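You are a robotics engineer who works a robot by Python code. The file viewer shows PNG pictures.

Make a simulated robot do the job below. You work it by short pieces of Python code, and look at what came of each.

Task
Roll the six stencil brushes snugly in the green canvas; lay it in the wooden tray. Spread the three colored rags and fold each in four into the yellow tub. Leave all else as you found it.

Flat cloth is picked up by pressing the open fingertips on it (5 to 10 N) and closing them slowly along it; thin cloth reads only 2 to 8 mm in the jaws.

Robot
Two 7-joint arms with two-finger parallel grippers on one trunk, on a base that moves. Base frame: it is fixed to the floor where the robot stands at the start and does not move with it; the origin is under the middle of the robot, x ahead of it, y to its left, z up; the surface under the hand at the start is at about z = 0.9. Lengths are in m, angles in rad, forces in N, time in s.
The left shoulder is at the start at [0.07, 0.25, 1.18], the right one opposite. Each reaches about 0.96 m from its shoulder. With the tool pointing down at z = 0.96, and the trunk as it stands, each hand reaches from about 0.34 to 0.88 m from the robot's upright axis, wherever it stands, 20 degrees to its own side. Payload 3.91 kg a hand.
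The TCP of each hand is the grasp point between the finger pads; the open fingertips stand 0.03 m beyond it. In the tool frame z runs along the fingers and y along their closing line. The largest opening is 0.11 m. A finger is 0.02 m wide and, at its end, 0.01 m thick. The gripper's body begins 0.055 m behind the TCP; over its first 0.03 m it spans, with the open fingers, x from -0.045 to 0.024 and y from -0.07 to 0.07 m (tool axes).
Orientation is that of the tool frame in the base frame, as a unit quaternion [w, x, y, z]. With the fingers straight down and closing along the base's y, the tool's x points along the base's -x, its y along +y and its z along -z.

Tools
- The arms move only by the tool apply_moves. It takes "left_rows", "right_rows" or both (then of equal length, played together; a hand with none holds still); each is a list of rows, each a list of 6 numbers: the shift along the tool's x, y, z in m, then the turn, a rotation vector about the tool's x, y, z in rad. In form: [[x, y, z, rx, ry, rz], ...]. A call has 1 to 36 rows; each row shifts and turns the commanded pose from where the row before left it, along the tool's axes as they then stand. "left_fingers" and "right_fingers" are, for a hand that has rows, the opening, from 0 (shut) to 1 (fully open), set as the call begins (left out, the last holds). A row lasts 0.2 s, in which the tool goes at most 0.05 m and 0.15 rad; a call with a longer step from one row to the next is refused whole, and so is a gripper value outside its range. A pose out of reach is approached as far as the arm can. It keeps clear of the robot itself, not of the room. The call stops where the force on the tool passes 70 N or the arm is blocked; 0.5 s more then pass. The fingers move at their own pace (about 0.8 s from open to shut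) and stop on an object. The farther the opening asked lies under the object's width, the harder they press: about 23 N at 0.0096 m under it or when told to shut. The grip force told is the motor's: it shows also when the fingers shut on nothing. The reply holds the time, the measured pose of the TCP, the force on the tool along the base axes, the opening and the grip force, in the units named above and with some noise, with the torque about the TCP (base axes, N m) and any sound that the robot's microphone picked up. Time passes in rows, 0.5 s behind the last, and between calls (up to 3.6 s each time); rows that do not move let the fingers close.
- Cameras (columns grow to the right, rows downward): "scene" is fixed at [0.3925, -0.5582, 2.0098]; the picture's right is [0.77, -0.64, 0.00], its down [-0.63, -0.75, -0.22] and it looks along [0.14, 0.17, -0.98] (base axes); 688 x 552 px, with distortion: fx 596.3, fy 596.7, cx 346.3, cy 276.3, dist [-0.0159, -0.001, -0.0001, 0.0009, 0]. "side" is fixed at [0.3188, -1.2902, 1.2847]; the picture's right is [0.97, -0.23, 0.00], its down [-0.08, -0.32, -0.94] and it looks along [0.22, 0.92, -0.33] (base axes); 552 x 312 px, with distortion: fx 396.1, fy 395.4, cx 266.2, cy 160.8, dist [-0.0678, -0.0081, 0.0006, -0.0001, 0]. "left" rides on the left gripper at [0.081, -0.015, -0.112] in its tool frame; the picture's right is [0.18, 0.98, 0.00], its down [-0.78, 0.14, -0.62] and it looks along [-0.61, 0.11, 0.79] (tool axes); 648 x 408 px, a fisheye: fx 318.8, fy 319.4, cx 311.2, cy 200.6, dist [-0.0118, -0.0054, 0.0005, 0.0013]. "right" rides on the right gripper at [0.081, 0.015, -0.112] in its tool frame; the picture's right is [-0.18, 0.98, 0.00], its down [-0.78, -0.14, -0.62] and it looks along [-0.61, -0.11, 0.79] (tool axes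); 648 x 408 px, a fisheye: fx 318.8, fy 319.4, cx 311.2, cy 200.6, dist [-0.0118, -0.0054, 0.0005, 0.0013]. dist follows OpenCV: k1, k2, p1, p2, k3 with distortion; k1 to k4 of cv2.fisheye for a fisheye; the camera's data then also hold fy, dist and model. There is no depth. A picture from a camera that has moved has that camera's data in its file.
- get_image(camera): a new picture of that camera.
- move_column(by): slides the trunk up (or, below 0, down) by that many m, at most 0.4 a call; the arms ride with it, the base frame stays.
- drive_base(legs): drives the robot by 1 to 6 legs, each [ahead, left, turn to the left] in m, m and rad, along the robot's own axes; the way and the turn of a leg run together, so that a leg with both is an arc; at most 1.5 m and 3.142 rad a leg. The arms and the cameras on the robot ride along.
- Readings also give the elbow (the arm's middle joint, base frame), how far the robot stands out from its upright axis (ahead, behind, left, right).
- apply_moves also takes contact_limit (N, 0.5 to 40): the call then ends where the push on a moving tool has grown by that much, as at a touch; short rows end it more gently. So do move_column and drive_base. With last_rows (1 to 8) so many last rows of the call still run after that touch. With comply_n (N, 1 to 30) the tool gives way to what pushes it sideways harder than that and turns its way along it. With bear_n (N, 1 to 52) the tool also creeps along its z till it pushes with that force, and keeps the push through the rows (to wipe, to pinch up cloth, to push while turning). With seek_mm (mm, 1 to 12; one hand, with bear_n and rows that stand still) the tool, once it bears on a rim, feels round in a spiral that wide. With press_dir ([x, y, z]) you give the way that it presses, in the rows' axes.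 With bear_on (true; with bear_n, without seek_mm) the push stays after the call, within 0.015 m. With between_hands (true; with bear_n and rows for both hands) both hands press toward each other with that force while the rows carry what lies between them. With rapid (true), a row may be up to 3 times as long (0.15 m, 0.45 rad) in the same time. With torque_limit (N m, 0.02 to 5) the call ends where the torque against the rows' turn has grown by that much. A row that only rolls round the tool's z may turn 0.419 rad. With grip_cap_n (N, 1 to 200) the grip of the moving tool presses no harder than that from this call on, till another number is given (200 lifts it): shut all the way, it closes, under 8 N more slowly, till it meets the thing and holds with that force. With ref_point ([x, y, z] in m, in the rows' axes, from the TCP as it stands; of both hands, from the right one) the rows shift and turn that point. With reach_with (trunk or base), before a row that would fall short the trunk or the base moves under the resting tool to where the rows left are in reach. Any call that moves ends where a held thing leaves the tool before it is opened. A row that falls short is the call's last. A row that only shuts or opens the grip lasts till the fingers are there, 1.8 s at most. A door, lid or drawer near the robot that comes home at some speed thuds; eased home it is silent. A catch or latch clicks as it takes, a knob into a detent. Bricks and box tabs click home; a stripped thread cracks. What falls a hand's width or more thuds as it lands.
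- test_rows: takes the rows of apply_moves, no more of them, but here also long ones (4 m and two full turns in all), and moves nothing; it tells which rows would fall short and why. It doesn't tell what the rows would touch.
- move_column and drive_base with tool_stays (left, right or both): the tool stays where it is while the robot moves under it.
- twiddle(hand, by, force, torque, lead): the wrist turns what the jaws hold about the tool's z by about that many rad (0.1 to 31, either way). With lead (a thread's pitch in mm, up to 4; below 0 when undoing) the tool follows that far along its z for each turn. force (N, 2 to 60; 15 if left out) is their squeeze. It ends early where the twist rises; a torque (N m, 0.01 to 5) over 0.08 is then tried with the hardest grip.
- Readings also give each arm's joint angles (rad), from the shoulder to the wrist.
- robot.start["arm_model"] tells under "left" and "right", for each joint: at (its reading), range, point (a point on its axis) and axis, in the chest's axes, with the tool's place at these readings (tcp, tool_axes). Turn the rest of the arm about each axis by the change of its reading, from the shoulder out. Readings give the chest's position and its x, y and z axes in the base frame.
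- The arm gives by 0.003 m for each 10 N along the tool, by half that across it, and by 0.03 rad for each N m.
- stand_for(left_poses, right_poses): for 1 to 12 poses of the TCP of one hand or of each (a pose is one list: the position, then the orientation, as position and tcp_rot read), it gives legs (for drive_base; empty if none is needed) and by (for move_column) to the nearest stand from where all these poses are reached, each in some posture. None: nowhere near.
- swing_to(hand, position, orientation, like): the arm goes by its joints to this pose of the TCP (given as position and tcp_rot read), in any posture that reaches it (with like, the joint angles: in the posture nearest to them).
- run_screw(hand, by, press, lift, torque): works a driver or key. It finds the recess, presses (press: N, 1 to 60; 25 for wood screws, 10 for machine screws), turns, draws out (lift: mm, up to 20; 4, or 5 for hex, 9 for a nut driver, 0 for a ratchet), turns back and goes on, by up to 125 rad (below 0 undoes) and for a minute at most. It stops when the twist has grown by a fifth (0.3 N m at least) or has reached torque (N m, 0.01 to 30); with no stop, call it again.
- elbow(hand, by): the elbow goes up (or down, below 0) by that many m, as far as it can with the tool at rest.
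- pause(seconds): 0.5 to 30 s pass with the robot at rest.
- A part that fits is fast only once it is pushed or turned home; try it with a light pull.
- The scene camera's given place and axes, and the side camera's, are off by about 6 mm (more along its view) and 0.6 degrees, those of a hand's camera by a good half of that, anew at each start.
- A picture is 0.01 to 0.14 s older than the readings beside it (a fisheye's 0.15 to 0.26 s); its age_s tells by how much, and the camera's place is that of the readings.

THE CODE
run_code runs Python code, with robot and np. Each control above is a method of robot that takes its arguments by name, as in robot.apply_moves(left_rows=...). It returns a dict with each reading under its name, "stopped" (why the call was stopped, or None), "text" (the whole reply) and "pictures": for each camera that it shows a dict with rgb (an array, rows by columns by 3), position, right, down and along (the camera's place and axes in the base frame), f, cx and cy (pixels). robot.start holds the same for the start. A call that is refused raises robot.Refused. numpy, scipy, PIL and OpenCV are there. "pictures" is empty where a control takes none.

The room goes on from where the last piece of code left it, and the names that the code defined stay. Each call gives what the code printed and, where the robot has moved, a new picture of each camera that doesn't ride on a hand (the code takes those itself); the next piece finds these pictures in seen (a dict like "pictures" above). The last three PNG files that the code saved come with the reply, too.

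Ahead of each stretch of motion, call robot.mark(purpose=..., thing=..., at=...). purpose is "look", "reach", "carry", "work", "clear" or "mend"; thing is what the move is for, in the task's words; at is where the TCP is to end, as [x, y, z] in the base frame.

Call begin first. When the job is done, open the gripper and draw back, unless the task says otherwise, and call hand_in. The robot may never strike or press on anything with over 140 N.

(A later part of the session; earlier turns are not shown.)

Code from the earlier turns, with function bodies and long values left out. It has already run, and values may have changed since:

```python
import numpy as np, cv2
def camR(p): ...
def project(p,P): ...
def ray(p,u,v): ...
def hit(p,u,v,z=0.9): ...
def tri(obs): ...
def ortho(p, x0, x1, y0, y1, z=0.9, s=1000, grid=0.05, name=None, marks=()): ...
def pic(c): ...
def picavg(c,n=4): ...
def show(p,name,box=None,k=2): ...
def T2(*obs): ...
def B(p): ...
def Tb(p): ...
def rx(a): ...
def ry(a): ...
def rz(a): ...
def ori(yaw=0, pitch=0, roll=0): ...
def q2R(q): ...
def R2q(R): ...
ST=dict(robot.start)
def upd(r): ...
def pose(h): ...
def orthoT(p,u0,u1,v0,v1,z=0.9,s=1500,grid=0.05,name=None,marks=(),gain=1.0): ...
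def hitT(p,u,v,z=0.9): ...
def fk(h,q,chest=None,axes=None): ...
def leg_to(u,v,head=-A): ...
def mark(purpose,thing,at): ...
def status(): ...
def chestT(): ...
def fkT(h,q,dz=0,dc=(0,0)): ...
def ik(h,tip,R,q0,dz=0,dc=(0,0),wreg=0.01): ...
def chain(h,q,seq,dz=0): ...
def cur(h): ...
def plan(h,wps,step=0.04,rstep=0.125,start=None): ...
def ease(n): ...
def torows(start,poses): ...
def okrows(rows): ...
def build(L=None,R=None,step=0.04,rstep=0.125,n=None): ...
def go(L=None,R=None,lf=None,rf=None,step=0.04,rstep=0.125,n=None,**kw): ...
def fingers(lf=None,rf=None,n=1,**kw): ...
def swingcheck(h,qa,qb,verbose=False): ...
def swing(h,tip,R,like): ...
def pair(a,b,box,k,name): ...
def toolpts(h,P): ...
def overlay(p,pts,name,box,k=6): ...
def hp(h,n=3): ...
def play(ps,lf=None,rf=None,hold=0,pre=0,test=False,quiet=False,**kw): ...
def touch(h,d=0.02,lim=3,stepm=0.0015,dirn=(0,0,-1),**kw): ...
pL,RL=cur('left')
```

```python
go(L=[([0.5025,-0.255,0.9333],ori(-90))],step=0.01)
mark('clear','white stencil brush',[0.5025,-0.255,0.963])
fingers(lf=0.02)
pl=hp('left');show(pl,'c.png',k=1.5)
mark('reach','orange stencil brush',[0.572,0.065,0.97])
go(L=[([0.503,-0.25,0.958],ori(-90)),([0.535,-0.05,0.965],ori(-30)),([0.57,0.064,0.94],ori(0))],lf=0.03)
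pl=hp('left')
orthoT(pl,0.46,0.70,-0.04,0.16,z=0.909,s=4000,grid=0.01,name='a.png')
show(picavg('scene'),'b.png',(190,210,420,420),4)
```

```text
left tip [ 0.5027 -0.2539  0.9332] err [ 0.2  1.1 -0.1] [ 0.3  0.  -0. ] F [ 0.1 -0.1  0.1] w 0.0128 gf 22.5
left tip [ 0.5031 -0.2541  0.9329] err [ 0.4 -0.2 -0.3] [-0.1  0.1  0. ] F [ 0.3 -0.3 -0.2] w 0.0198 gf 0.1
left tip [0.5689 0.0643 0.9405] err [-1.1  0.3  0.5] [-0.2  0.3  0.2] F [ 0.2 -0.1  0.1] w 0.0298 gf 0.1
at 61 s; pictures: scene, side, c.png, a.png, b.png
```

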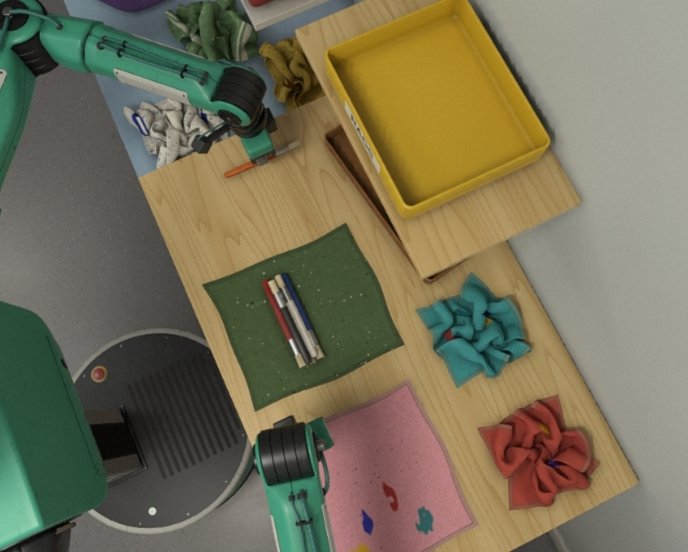

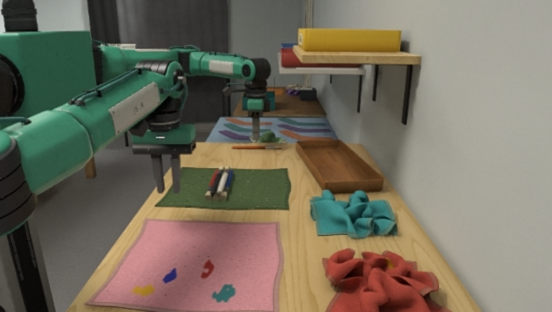

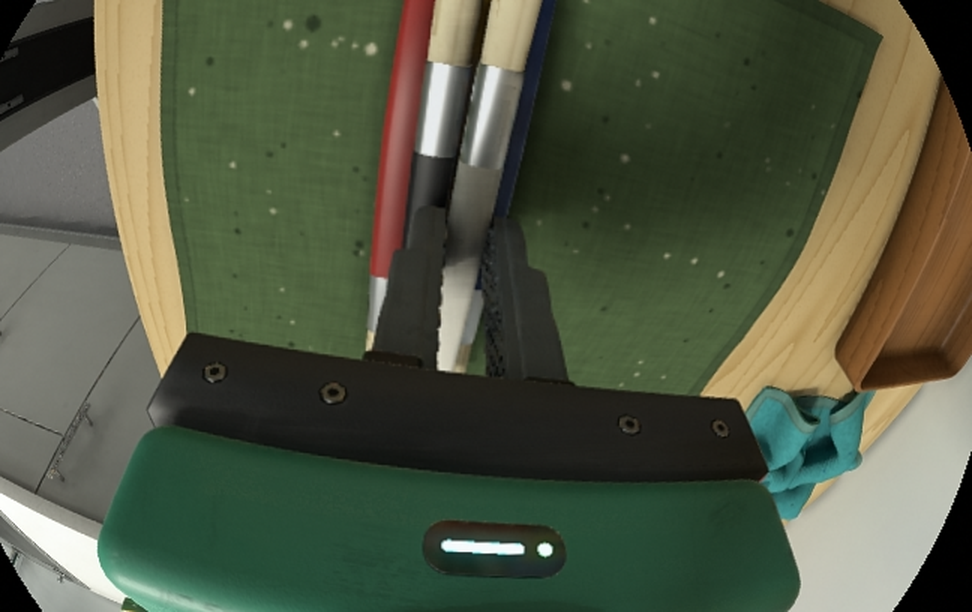

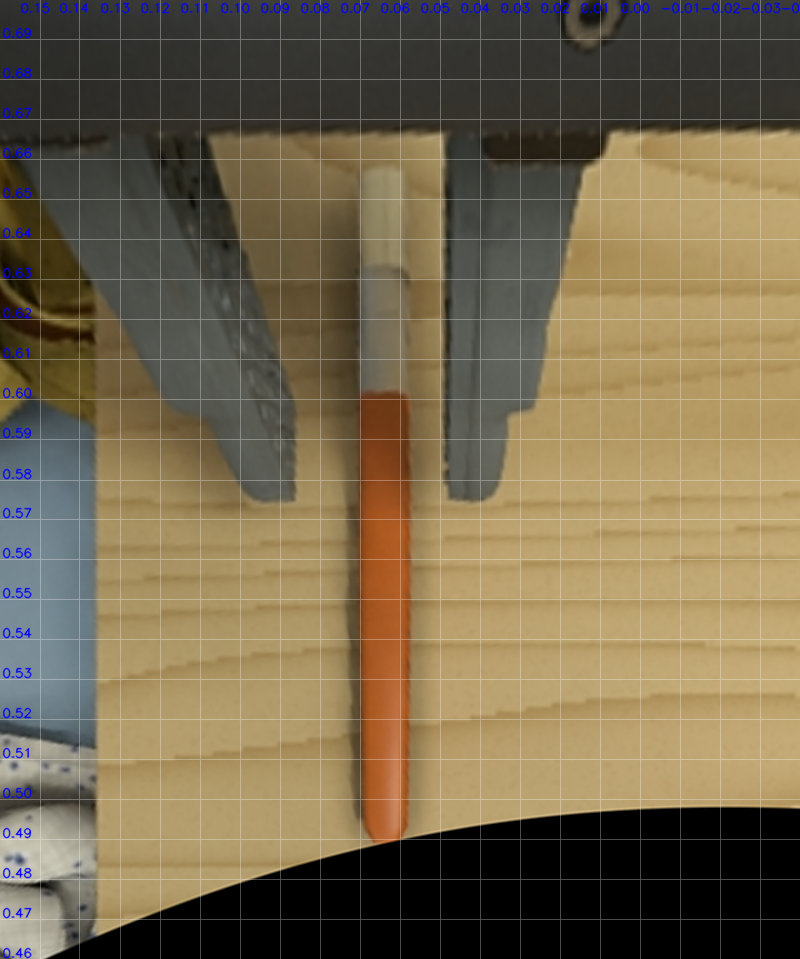

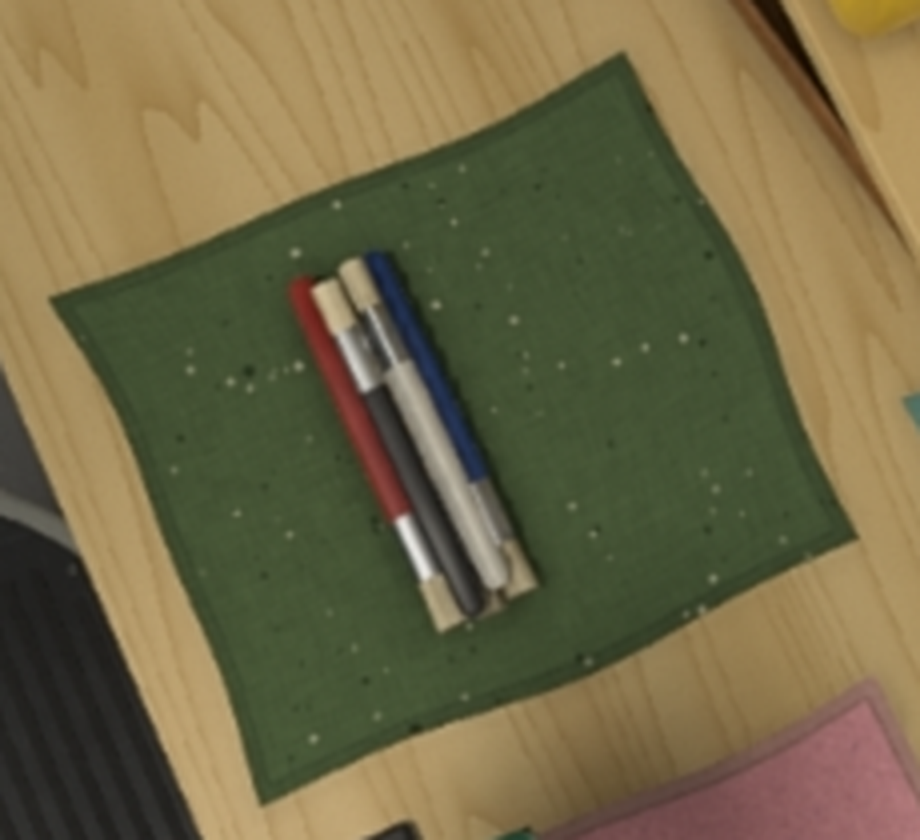

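```python
go(L=[([0.573,0.064,0.92],ori(0)),([0.573,0.064,0.9045],ori(0))],step=0.012)
fingers(lf=0,n=2)
if ST['left_grip_width']>0.008:
    mark('carry','orange stencil brush',[0.495,-0.255,0.964])
    go(L=[([0.57,0.058,0.94],ori(-3)),([0.52,-0.10,0.97],ori(-62)),([0.495,-0.255,0.948],ori(-90))])
    pl=hp('left')
    orthoT(pl,0.42,0.56,-0.38,-0.13,z=0.924,s=4000,grid=0.01,name='a.png');show(pl,'c.png',k=1.5)
```

```text
left tip [0.573  0.0639 0.9041] err [ 0.  -0.1 -0.4] [ 0.2 -0.3  0.1] F [-0.1 -0.3  0.3] w 0.0298 gf 0.0
left tip [0.5736 0.064  0.9041] err [ 0.5  0.  -0. ] [-0.   0.1 -0.2] F [ 0.  -0.1  0.3] w 0.012 gf 23.2
left tip [ 0.4943 -0.2548  0.9478] err [-0.7  0.2 -0.2] [-0.2  0.1 -0. ] F [ 0.3 -0.3 -0.3] w 0.012 gf 23.1
at 67 s; pictures: scene, side, a.png, c.png
```

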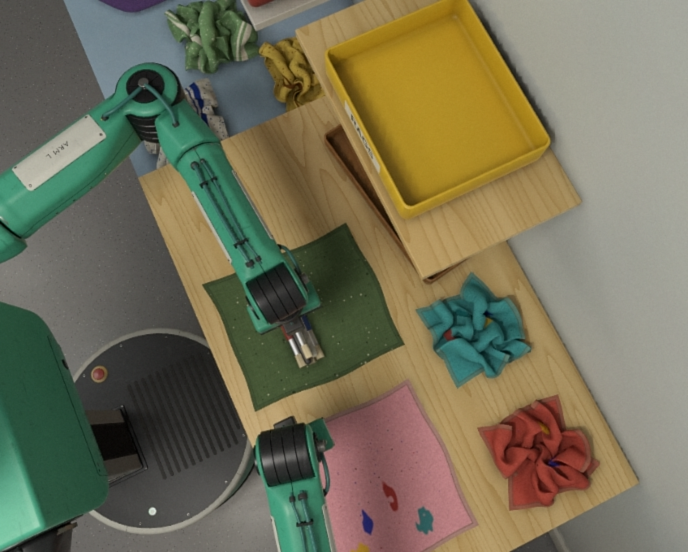

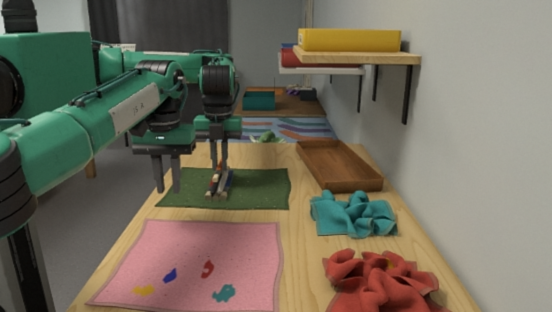

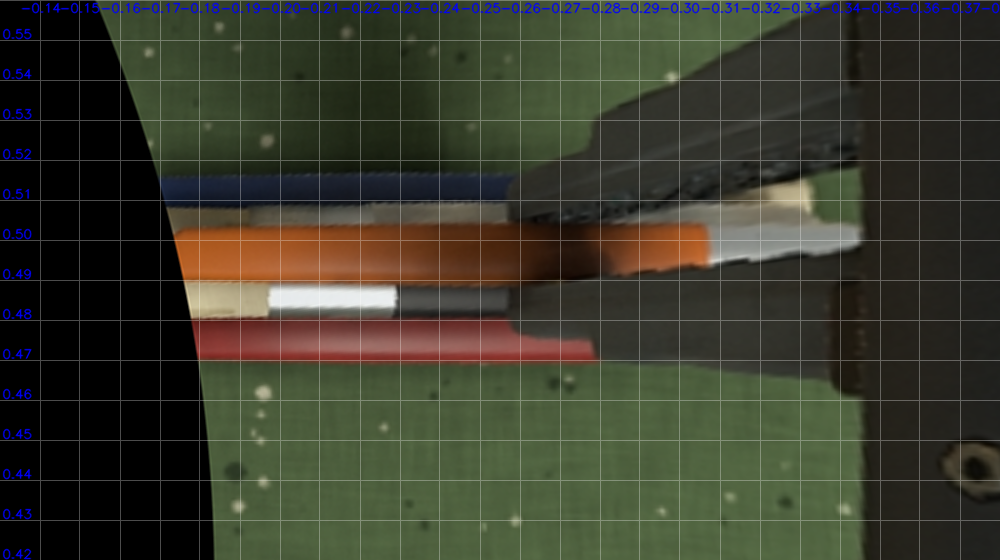

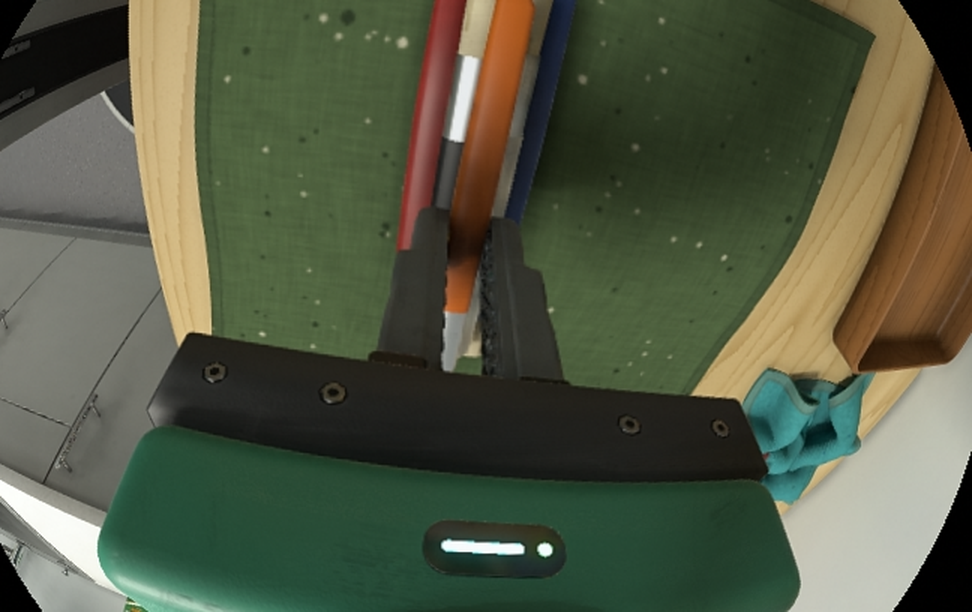

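```python
go(L=[([0.4953,-0.255,0.9348],ori(-90))],step=0.008)
mark('clear','orange stencil brush',[0.4953,-0.255,0.965])
fingers(lf=0.02)
mark('reach','near edge of the green canvas',[0.382,-0.175,0.95])
go(L=[([0.494,-0.253,0.96],ori(-90)),([0.42,-0.19,0.965],ori(-90)),([0.382,-0.175,0.92],ori(-90))],R=[([0.39,-0.36,0.955],ori(90)),([0.38,-0.335,0.917],ori(90))],lf=0.035,rf=0.035,step=0.03)
pl,pr=hp('left'),hp('right');status()
orthoT(pl,0.32,0.56,-0.30,-0.1,z=0.904,s=4000,grid=0.01,name='a.png')
orthoT(pr,0.32,0.56,-0.42,-0.22,z=0.901,s=4000,grid=0.01,name='b.png')
show(picavg('side'),'c.png',(130,130,330,230),6)
```

```text
left tip [ 0.4957 -0.2547  0.9346] err [ 0.4  0.3 -0.2] [ 0.1 -0.4 -0. ] F [ 0.1 -0.3  0. ] w 0.012 gf 23.0
left tip [ 0.4954 -0.2551  0.9349] err [-0.3 -0.4  0.3] [-0.   0.2  0. ] F [ 0.1 -0.3  0.1] w 0.02 gf 0.0
left tip [ 0.3818 -0.174   0.9203] err [-0.2  1.   0.3] [ 0.3 -0.2 -0. ] F [ 0.2 -0.1  0.2] w 0.035 gf 0.1
right tip [ 0.3801 -0.3341  0.9167] err [ 0.1  0.9 -0.3] [-0.1 -0.2 -0. ] F [-0.4 -0.1  0.3] w 0.0346 gf 0.1
left tip [ 0.3818 -0.174   0.9203] z [ 0.  0. -1.] y [ 1. -0.  0.] F [ 0.2 -0.1  0.2] w 0.035 gf 0.1 elb [0.4  0.19 1.14] q [ 1.46  0.58 -1.57  2.27  1.45 -1.59  0.12]
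right tip [ 0.3801 -0.3341  0.9167] z [ 0. -0. -1.] y [-1.  0. -0.] F [-0.4 -0.1  0.3] w 0.0346 gf 0.1 elb [ 0.4  -0.7   1.08] q [ 1.29  0.55 -1.41  2.27  1.38 -1.74  0.11]
base [-0.008 -0.258] 0.0 chest z 1.1775 t 70.6 stopped None
at 71 s; pictures: scene, side, a.png, b.png, c.png
```

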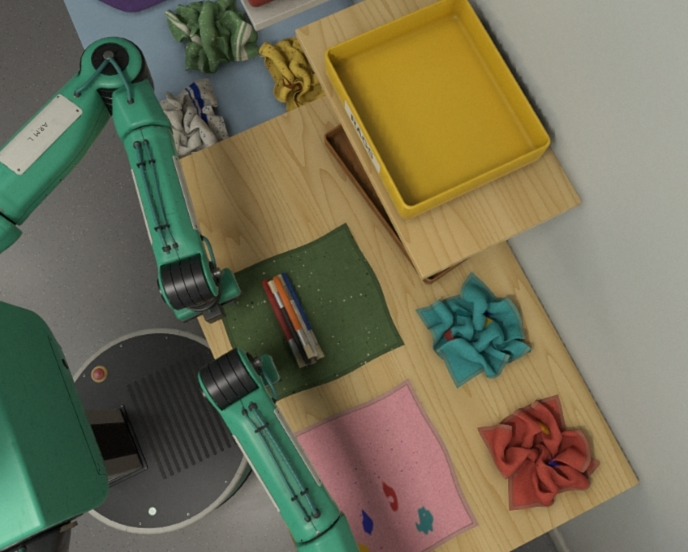

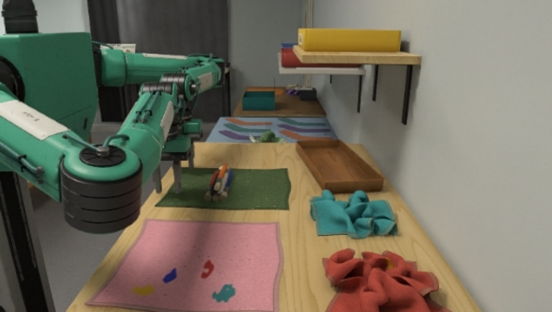

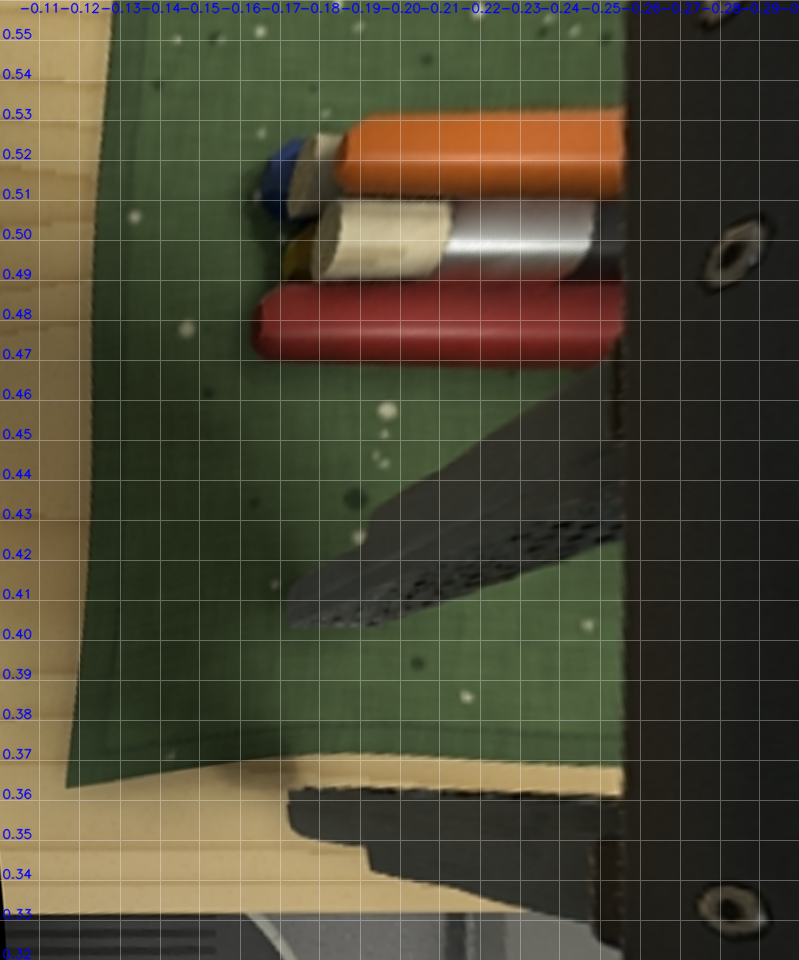

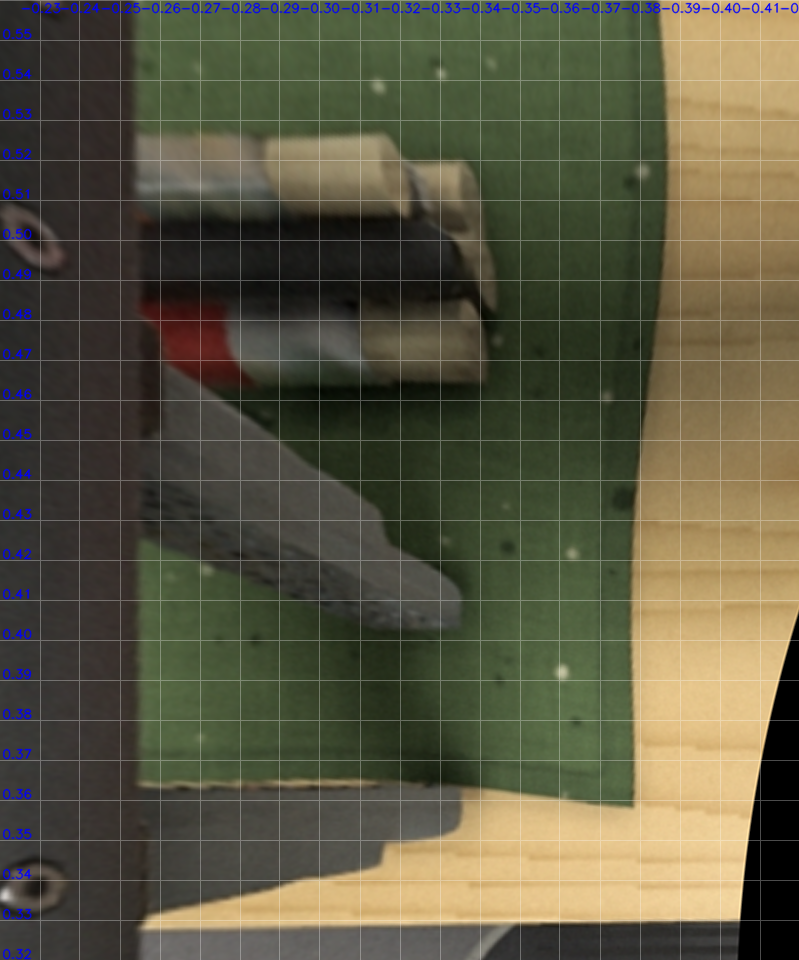

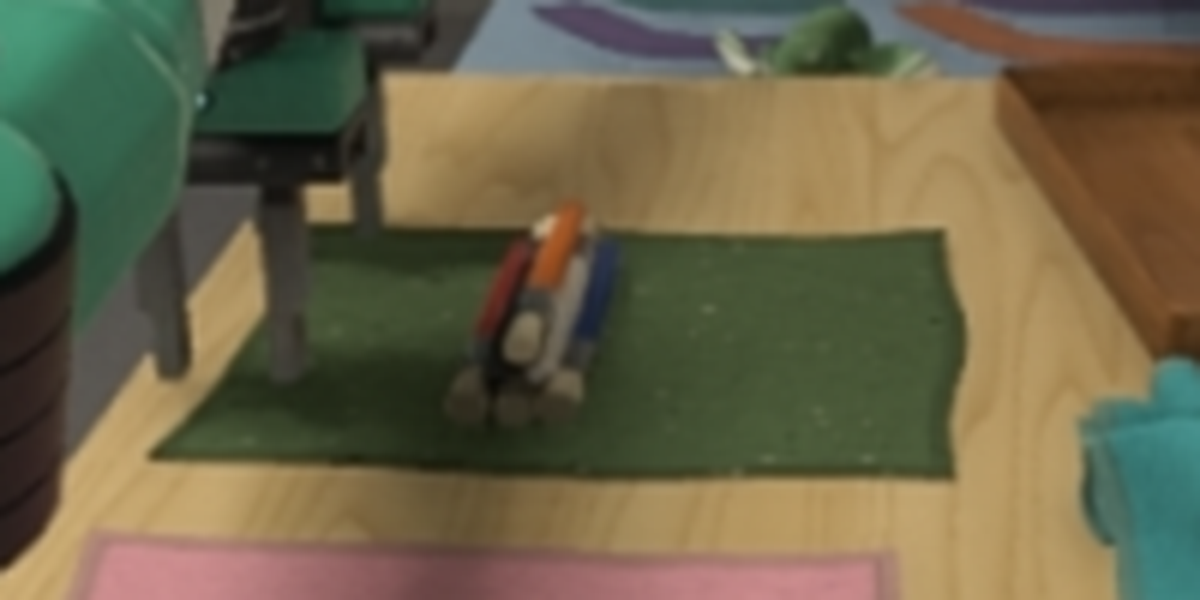

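```python
mark('reach','near edge of the green canvas',[0.385,-0.175,0.934])
go(L=[([0.3855,-0.175,0.9055],ori(-90))],R=[([0.3788,-0.335,0.9025],ori(90))],step=0.008)
r=play({'left':[cur('left')]*4,'right':[cur('right')]*4},bear_n=6)
print(r['text'])
```

```text
left tip [ 0.3856 -0.1752  0.9053] err [ 0.1 -0.2 -0.2] [-0.2  0.1 -0. ] F [ 0.  -0.1  0.1] w 0.035 gf 0.0
right tip [ 0.3792 -0.3342  0.903 ] err [0.4 0.8 0.5] [-0.1 -0.2 -0. ] F [-0.5 -0.1  0.2] w 0.0346 gf 0.1
left tip [ 0.3855 -0.1747  0.9034] err [-0.   0.5 -1.9] [-0.  -0.4  0.2] F [0.2 0.9 7.4] w 0.035 gf 0.3
right tip [ 0.3793 -0.334   0.9014] err [ 0.   0.2 -1.6] [0. 0. 0.] F [1.2 0.2 7.2] w 0.0344 gf 0.1
time: 73.2
left_position: [0.3294, -0.2655, 0.9334]
left_tcp_rot: [0.003, 0.79, 0.613, 0.0]
left_wrist_force: [0.4, 0.8, 7.4]
left_mean force: [0.41, 0.22, 3.89]
left_ft_torque: [0.02, -0.19, 0.03]
left_grip_width: 0.035
left_gripper_force: 0.3
left_joint angles: [1.436, 0.578, -1.607, 2.251, 1.407, -1.553, 0.103]
left_elbow: [0.4349, 0.0901, 1.1327]
right_position: [0.2835, -0.4182, 0.9314]
right_tcp_rot: [0.0, -0.612, 0.791, -0.002]
right_wrist_force: [1.2, -0.1, 7.2]
right_mean force: [0.58, 0.02, 4.13]
right_ft_torque: [-0.07, 0.06, 0.01]
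right_grip_width: 0.0344
right_gripper_force: 0.1
right_joint angles: [1.258, 0.557, -1.436, 2.262, 1.337, -1.716, 0.103]
right_elbow: [0.2059, -0.7769, 1.0751]
left joints allow a turn about the tool's z of: [3.142, -2.967]
right joints allow a turn about the tool's z of: [2.967, -3.142]
trunk travel left (down, up): [-0.615, 0.325]
robot x, y, heading: [-0.0728, -0.2478, -0.253]
stands out: [0.49, 0.29, 0.52, 0.52]
chest position: [-0.0725, -0.2471, 1.1801]
chest axes: [[0.969, -0.2472, -0.0031], [0.2472, 0.969, -0.0002], [0.003, -0.0006, 1.0]]
at 73 s; pictures: scene, side
```

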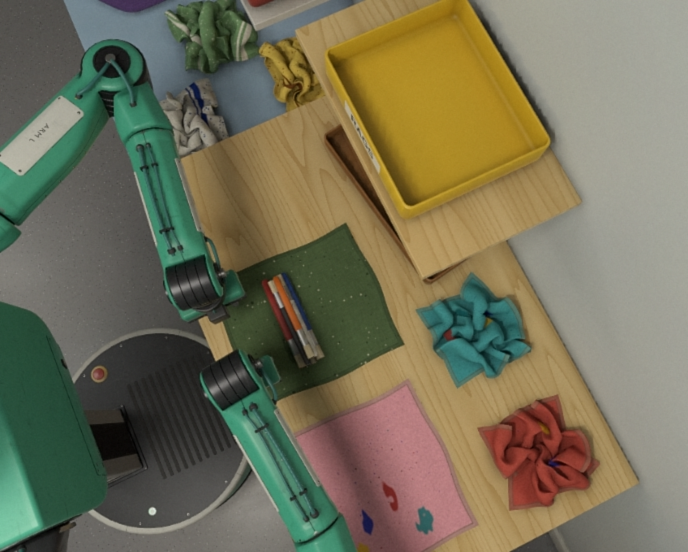

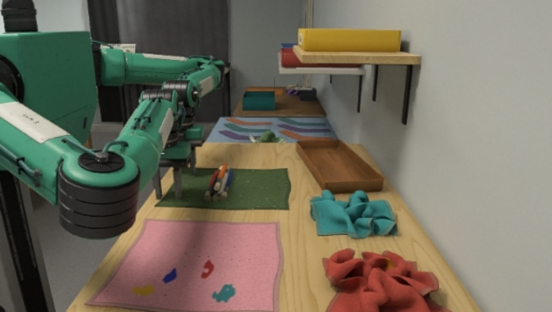

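```python
def line(h,d,n):
    p,R=cur(h);return [(p+np.array(d)*(i+1)/n,R) for i in range(n)]
mark('work','near edge of the green canvas',[0.397,-0.175,0.934])
r=play({'left':line('left',[0.011,0,0],5),'right':line('right',[0.011,0,0],5)},lf=0,rf=0,bear_n=6,grip_cap_n=7.5,hold=1)
pl,pr=hp('left'),hp('right')
show(pl,'a.png',(120,40,520,300),3);show(pr,'b.png',(120,40,520,300),3)
show(picavg('side'),'c.png',(130,130,330,230),6)
```

```text
left tip [ 0.3968 -0.1749  0.9033] err [ 0.2 -0.2 -0.1] [0.1 0.2 0. ] F [-0.  -1.   4.7] w 0.0099 gf 0.4
right tip [ 0.3904 -0.3339  0.9014] err [0.2 0.  0. ] [-0.2  0.1  0.2] F [ 0.  -0.4  4.7] w 0.0125 gf 0.4
at 75 s; pictures: scene, side, a.png, b.png, c.png
```

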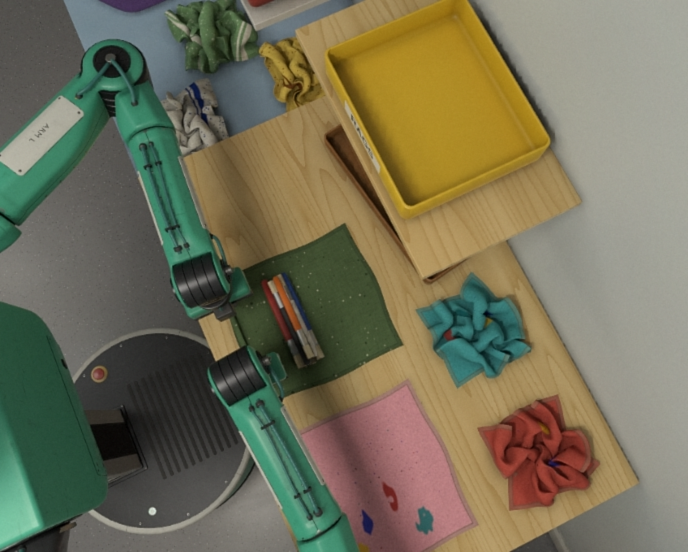

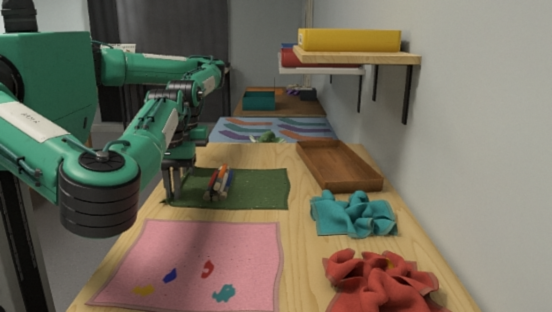

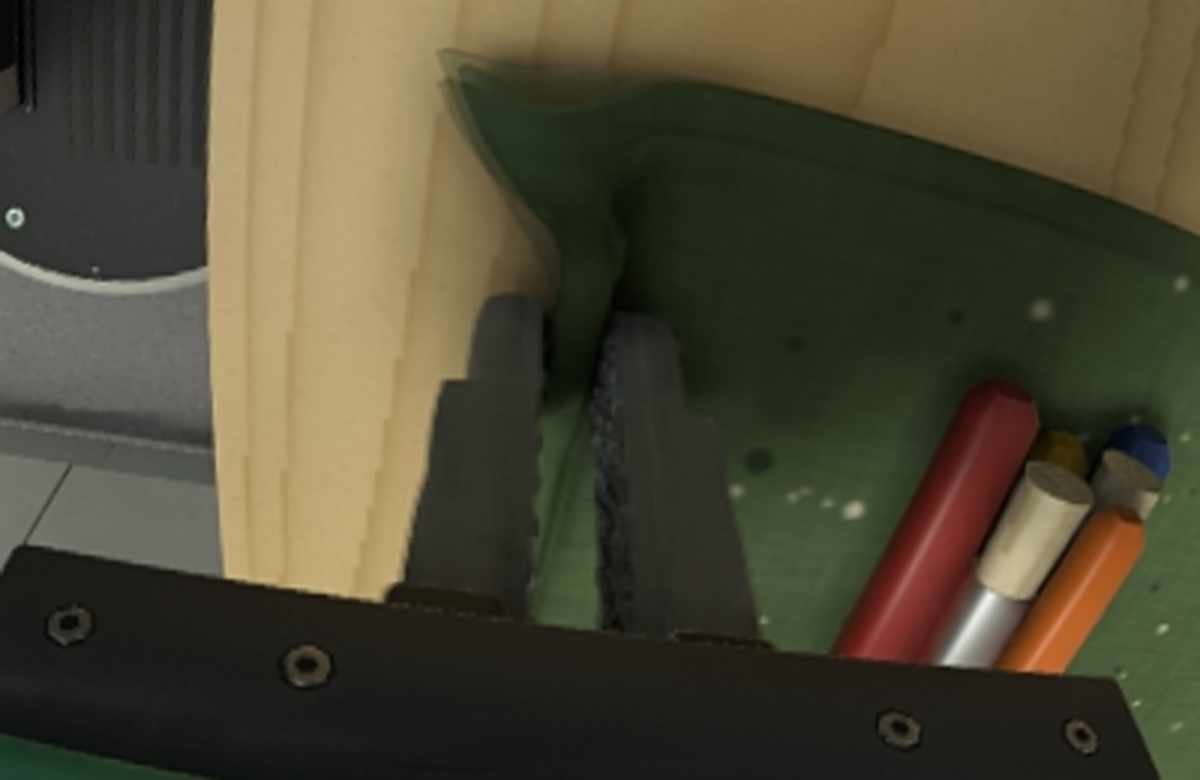

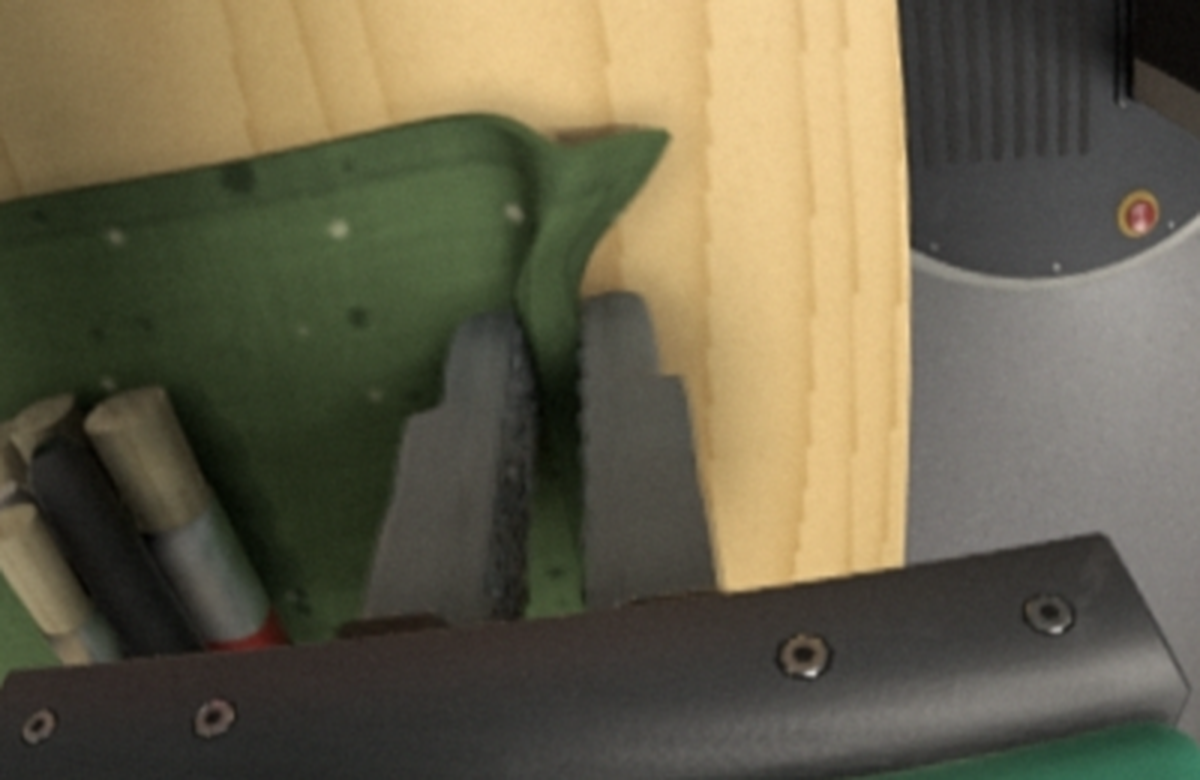

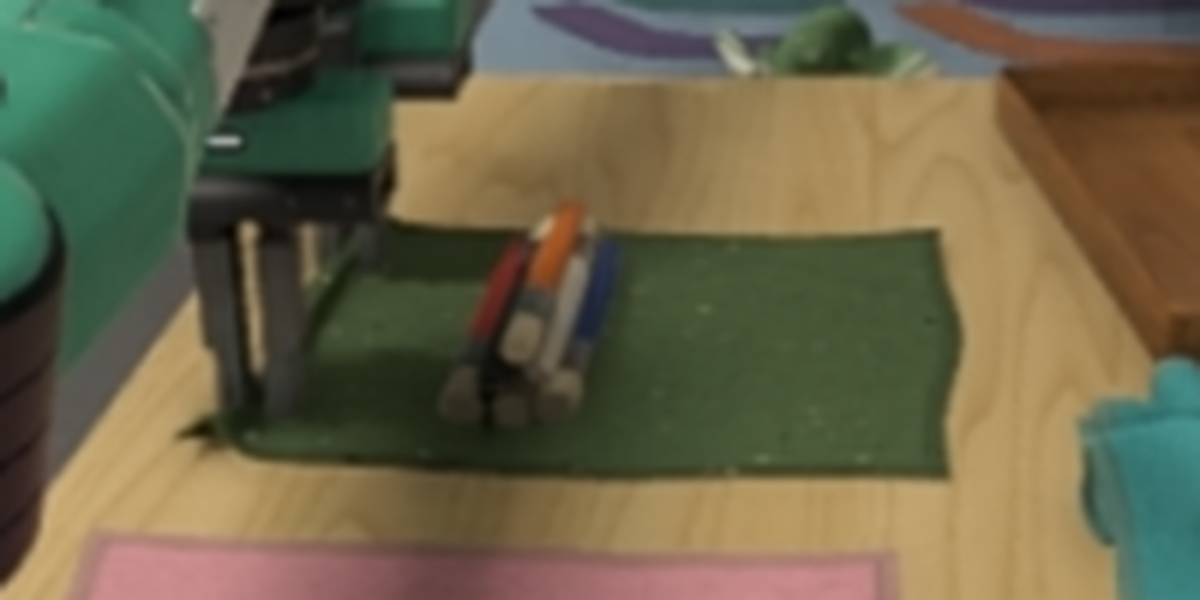

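```python
DZ={'left':np.array([0,0,0.]),'right':np.array([-0.003,0,-0.003])}
def involute(Cs,r,ell,phi,sg=1):
    # sg=+1: string starts pointing to -u and wraps over toward +u ; sg=-1 mirrored
    Cs=[np.array([c[0]*sg,c[1]]) for c in Cs];rem=ell;C=Cs[0]
    for a,b in zip(Cs[:-1],Cs[1:]):
        d=b-a;ph=np.arctan2(d[1],-d[0])%(2*np.pi)
        if phi>ph: rem-=np.linalg.norm(d);C=b
    rem-=r*phi
    p=C+r*np.array([-np.sin(phi),-np.cos(phi)])+rem*np.array([-np.cos(phi),np.sin(phi)])
    return p[0]*sg,p[1]
Cs=[(0.4755,0.912),(0.493,0.936),(0.508,0.912)]
wl=[];wr=[]
for ph,sl,pt in[(12,.002,0),(30,.003,2),(50,.003,6),(70,.003,12),(90,.003,18),(110,.002,24),(126,.001,29),(150,0,34),(175,0,38),(195,0,40)]:
    u,z=involute(Cs,0.0095,0.0775-sl,np.radians(ph));print(ph,round(u,4),round(z,4))
    wl.append((np.array([u,-0.175,z]),ori(-90,pt)));wr.append((np.array([u,-0.334,z])+DZ['right']+[-0.002*(ph<60),0,0],ori(90,pt)))
rows,ps=build(wl,wr,step=0.014);print(len(ps['left']))
r=play(ps,test=True)
```

```text
12 0.4016 0.918
30 0.4105 0.9385
50 0.4257 0.9566
70 0.4451 0.9679
90 0.466 0.9716
110 0.4862 0.9691
126 0.5005 0.9626
150 0.5081 0.9557
175 0.5109 0.9471
195 0.5104 0.9412
13
every row is in reach
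at 75 s; pictures: scene, side
```

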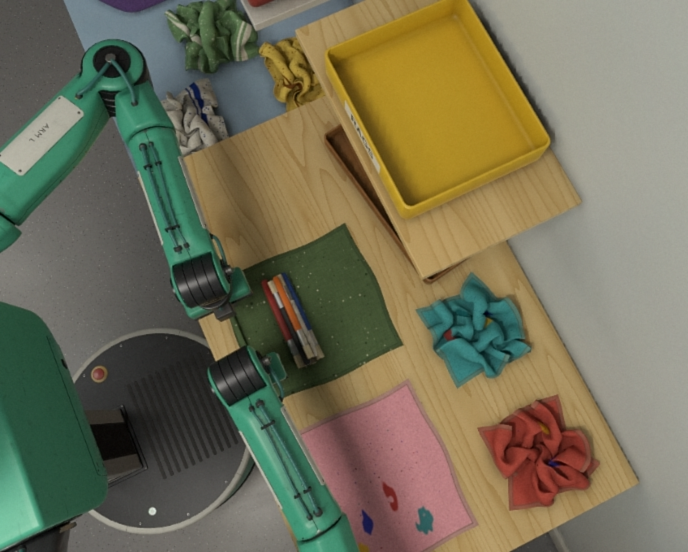

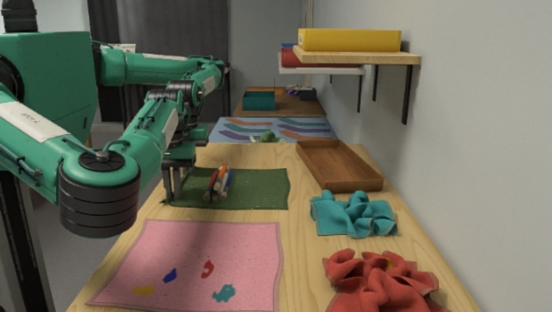

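```python
mark('work','green canvas',[0.525,-0.175,0.98])
up=np.array([0,0,0.0015])
r=go(L=[(p+up,R) for p,R in wl[:8]],R=[(p+up,R) for p,R in wr[:8]],step=0.013,pre=2,lf=0,rf=0,grip_cap_n=200)
def views(sidebox=(150,130,330,230)):
    global pl,pr
    pl,pr=hp('left',1),hp('right',2)
    show(pl,'a.png',(60,0,600,300),2.2);show(pr,'b.png',(60,0,600,300),2.2)
    show(picavg('side'),'c.png',sidebox,6)
views();status()
```

```text
left tip [ 0.5081 -0.1751  0.9544] err [-0.  -0.1 -2.8] [0.  0.2 0.1] F [ 0.1 -0.9  0. ] w 0.0072 gf 7.3
right tip [ 0.5047 -0.334   0.9523] err [-0.4 -0.  -1.9] [ 0.5  0.1 -0.4] F [-0.2  1.3  0.7] w 0.0077 gf 9.8
left tip [ 0.5081 -0.1751  0.9544] z [-0.56 -0.   -0.83] y [ 0.83  0.   -0.56] F [ 0.1 -0.9  0. ] w 0.0072 gf 7.3 elb [0.43 0.14 1.15] q [ 1.49  0.42 -1.56  1.48  2.03 -1.82 -0.44]
right tip [ 0.5047 -0.334   0.9523] z [-0.56  0.01 -0.83] y [-0.83  0.    0.56] F [-0.2  1.3  0.7] w 0.0077 gf 9.8 elb [ 0.43 -0.65  1.14] q [ 1.47  0.42 -1.53  1.5   2.01 -1.82 -0.42]
base [-0.009 -0.258] 0.0 chest z 1.1798 t 78.9 stopped None
at 79 s; pictures: scene, side, a.png, b.png, c.png
```

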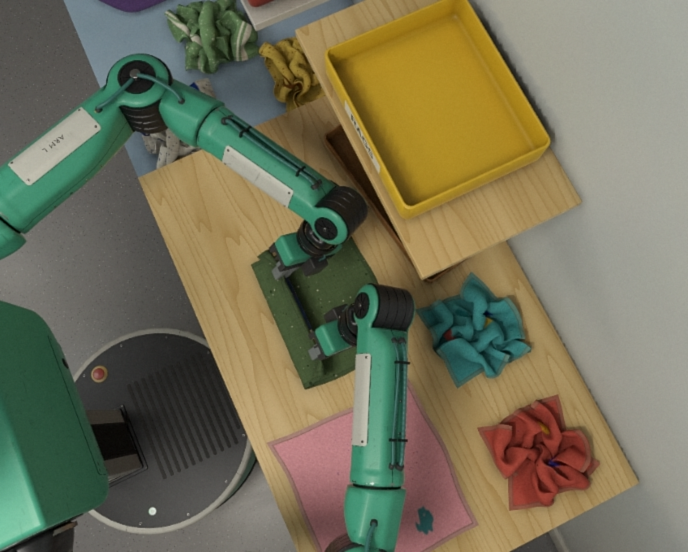

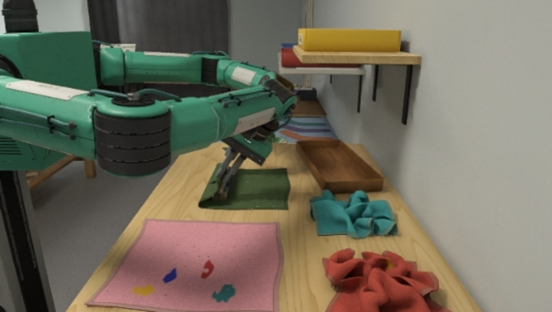

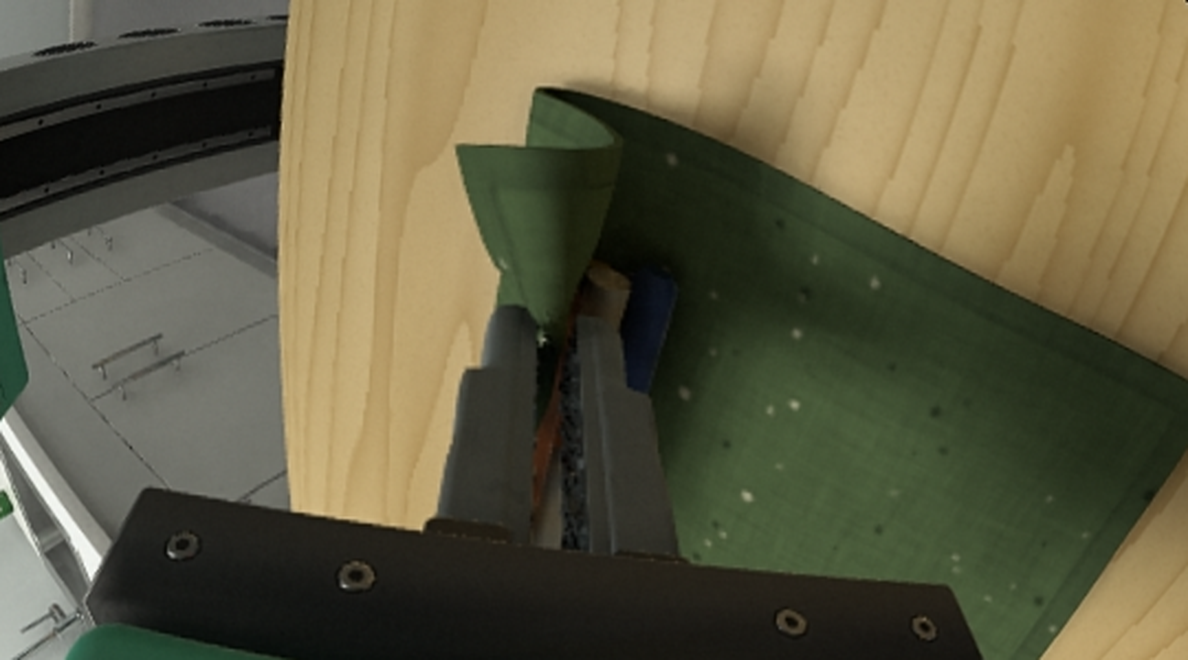

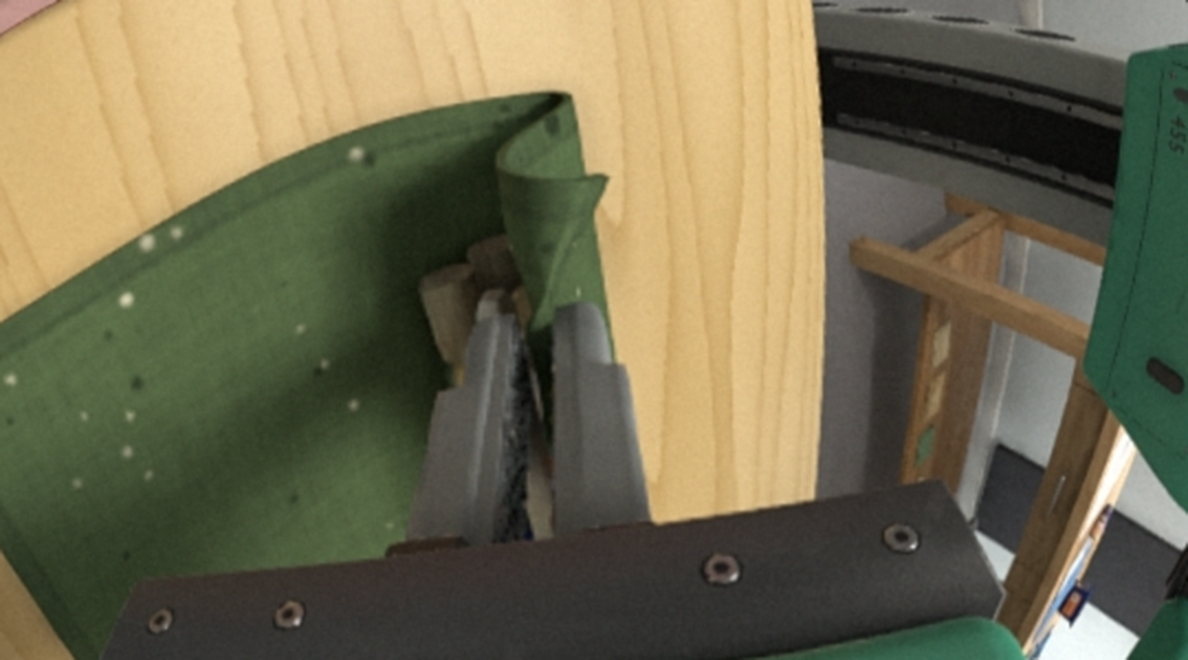

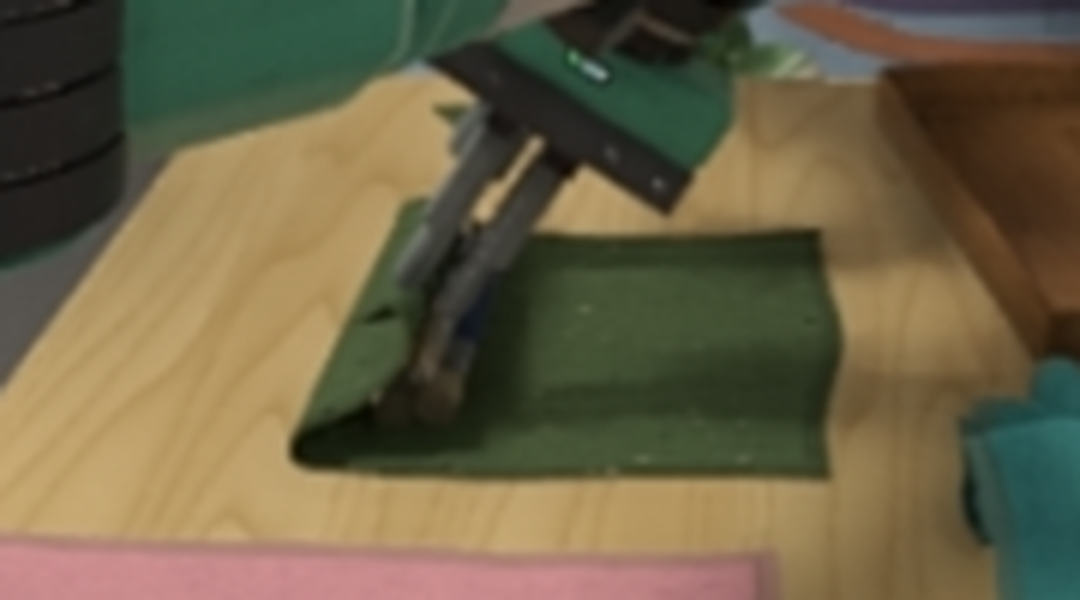

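```python
S2=picavg('scene',4);D2=picavg('side',4)
SOFF=np.array([-0.0075,-0.006,0])
def sc(p):
    q=dict(p);q['position']=p['position']+B(SOFF);return q
orthoT(sc(S2),0.40,0.70,-0.42,-0.08,z=0.915,s=3000,grid=0.02,name='a.png')
orthoT(pl,0.40,0.60,-0.26,-0.08,z=0.912,s=4000,grid=0.01,name='b.png')
orthoT(pr,0.40,0.60,-0.42,-0.24,z=0.909,s=4000,grid=0.01,name='c.png')
```

```text
at 79 s; pictures: a.png, b.png, c.png
```

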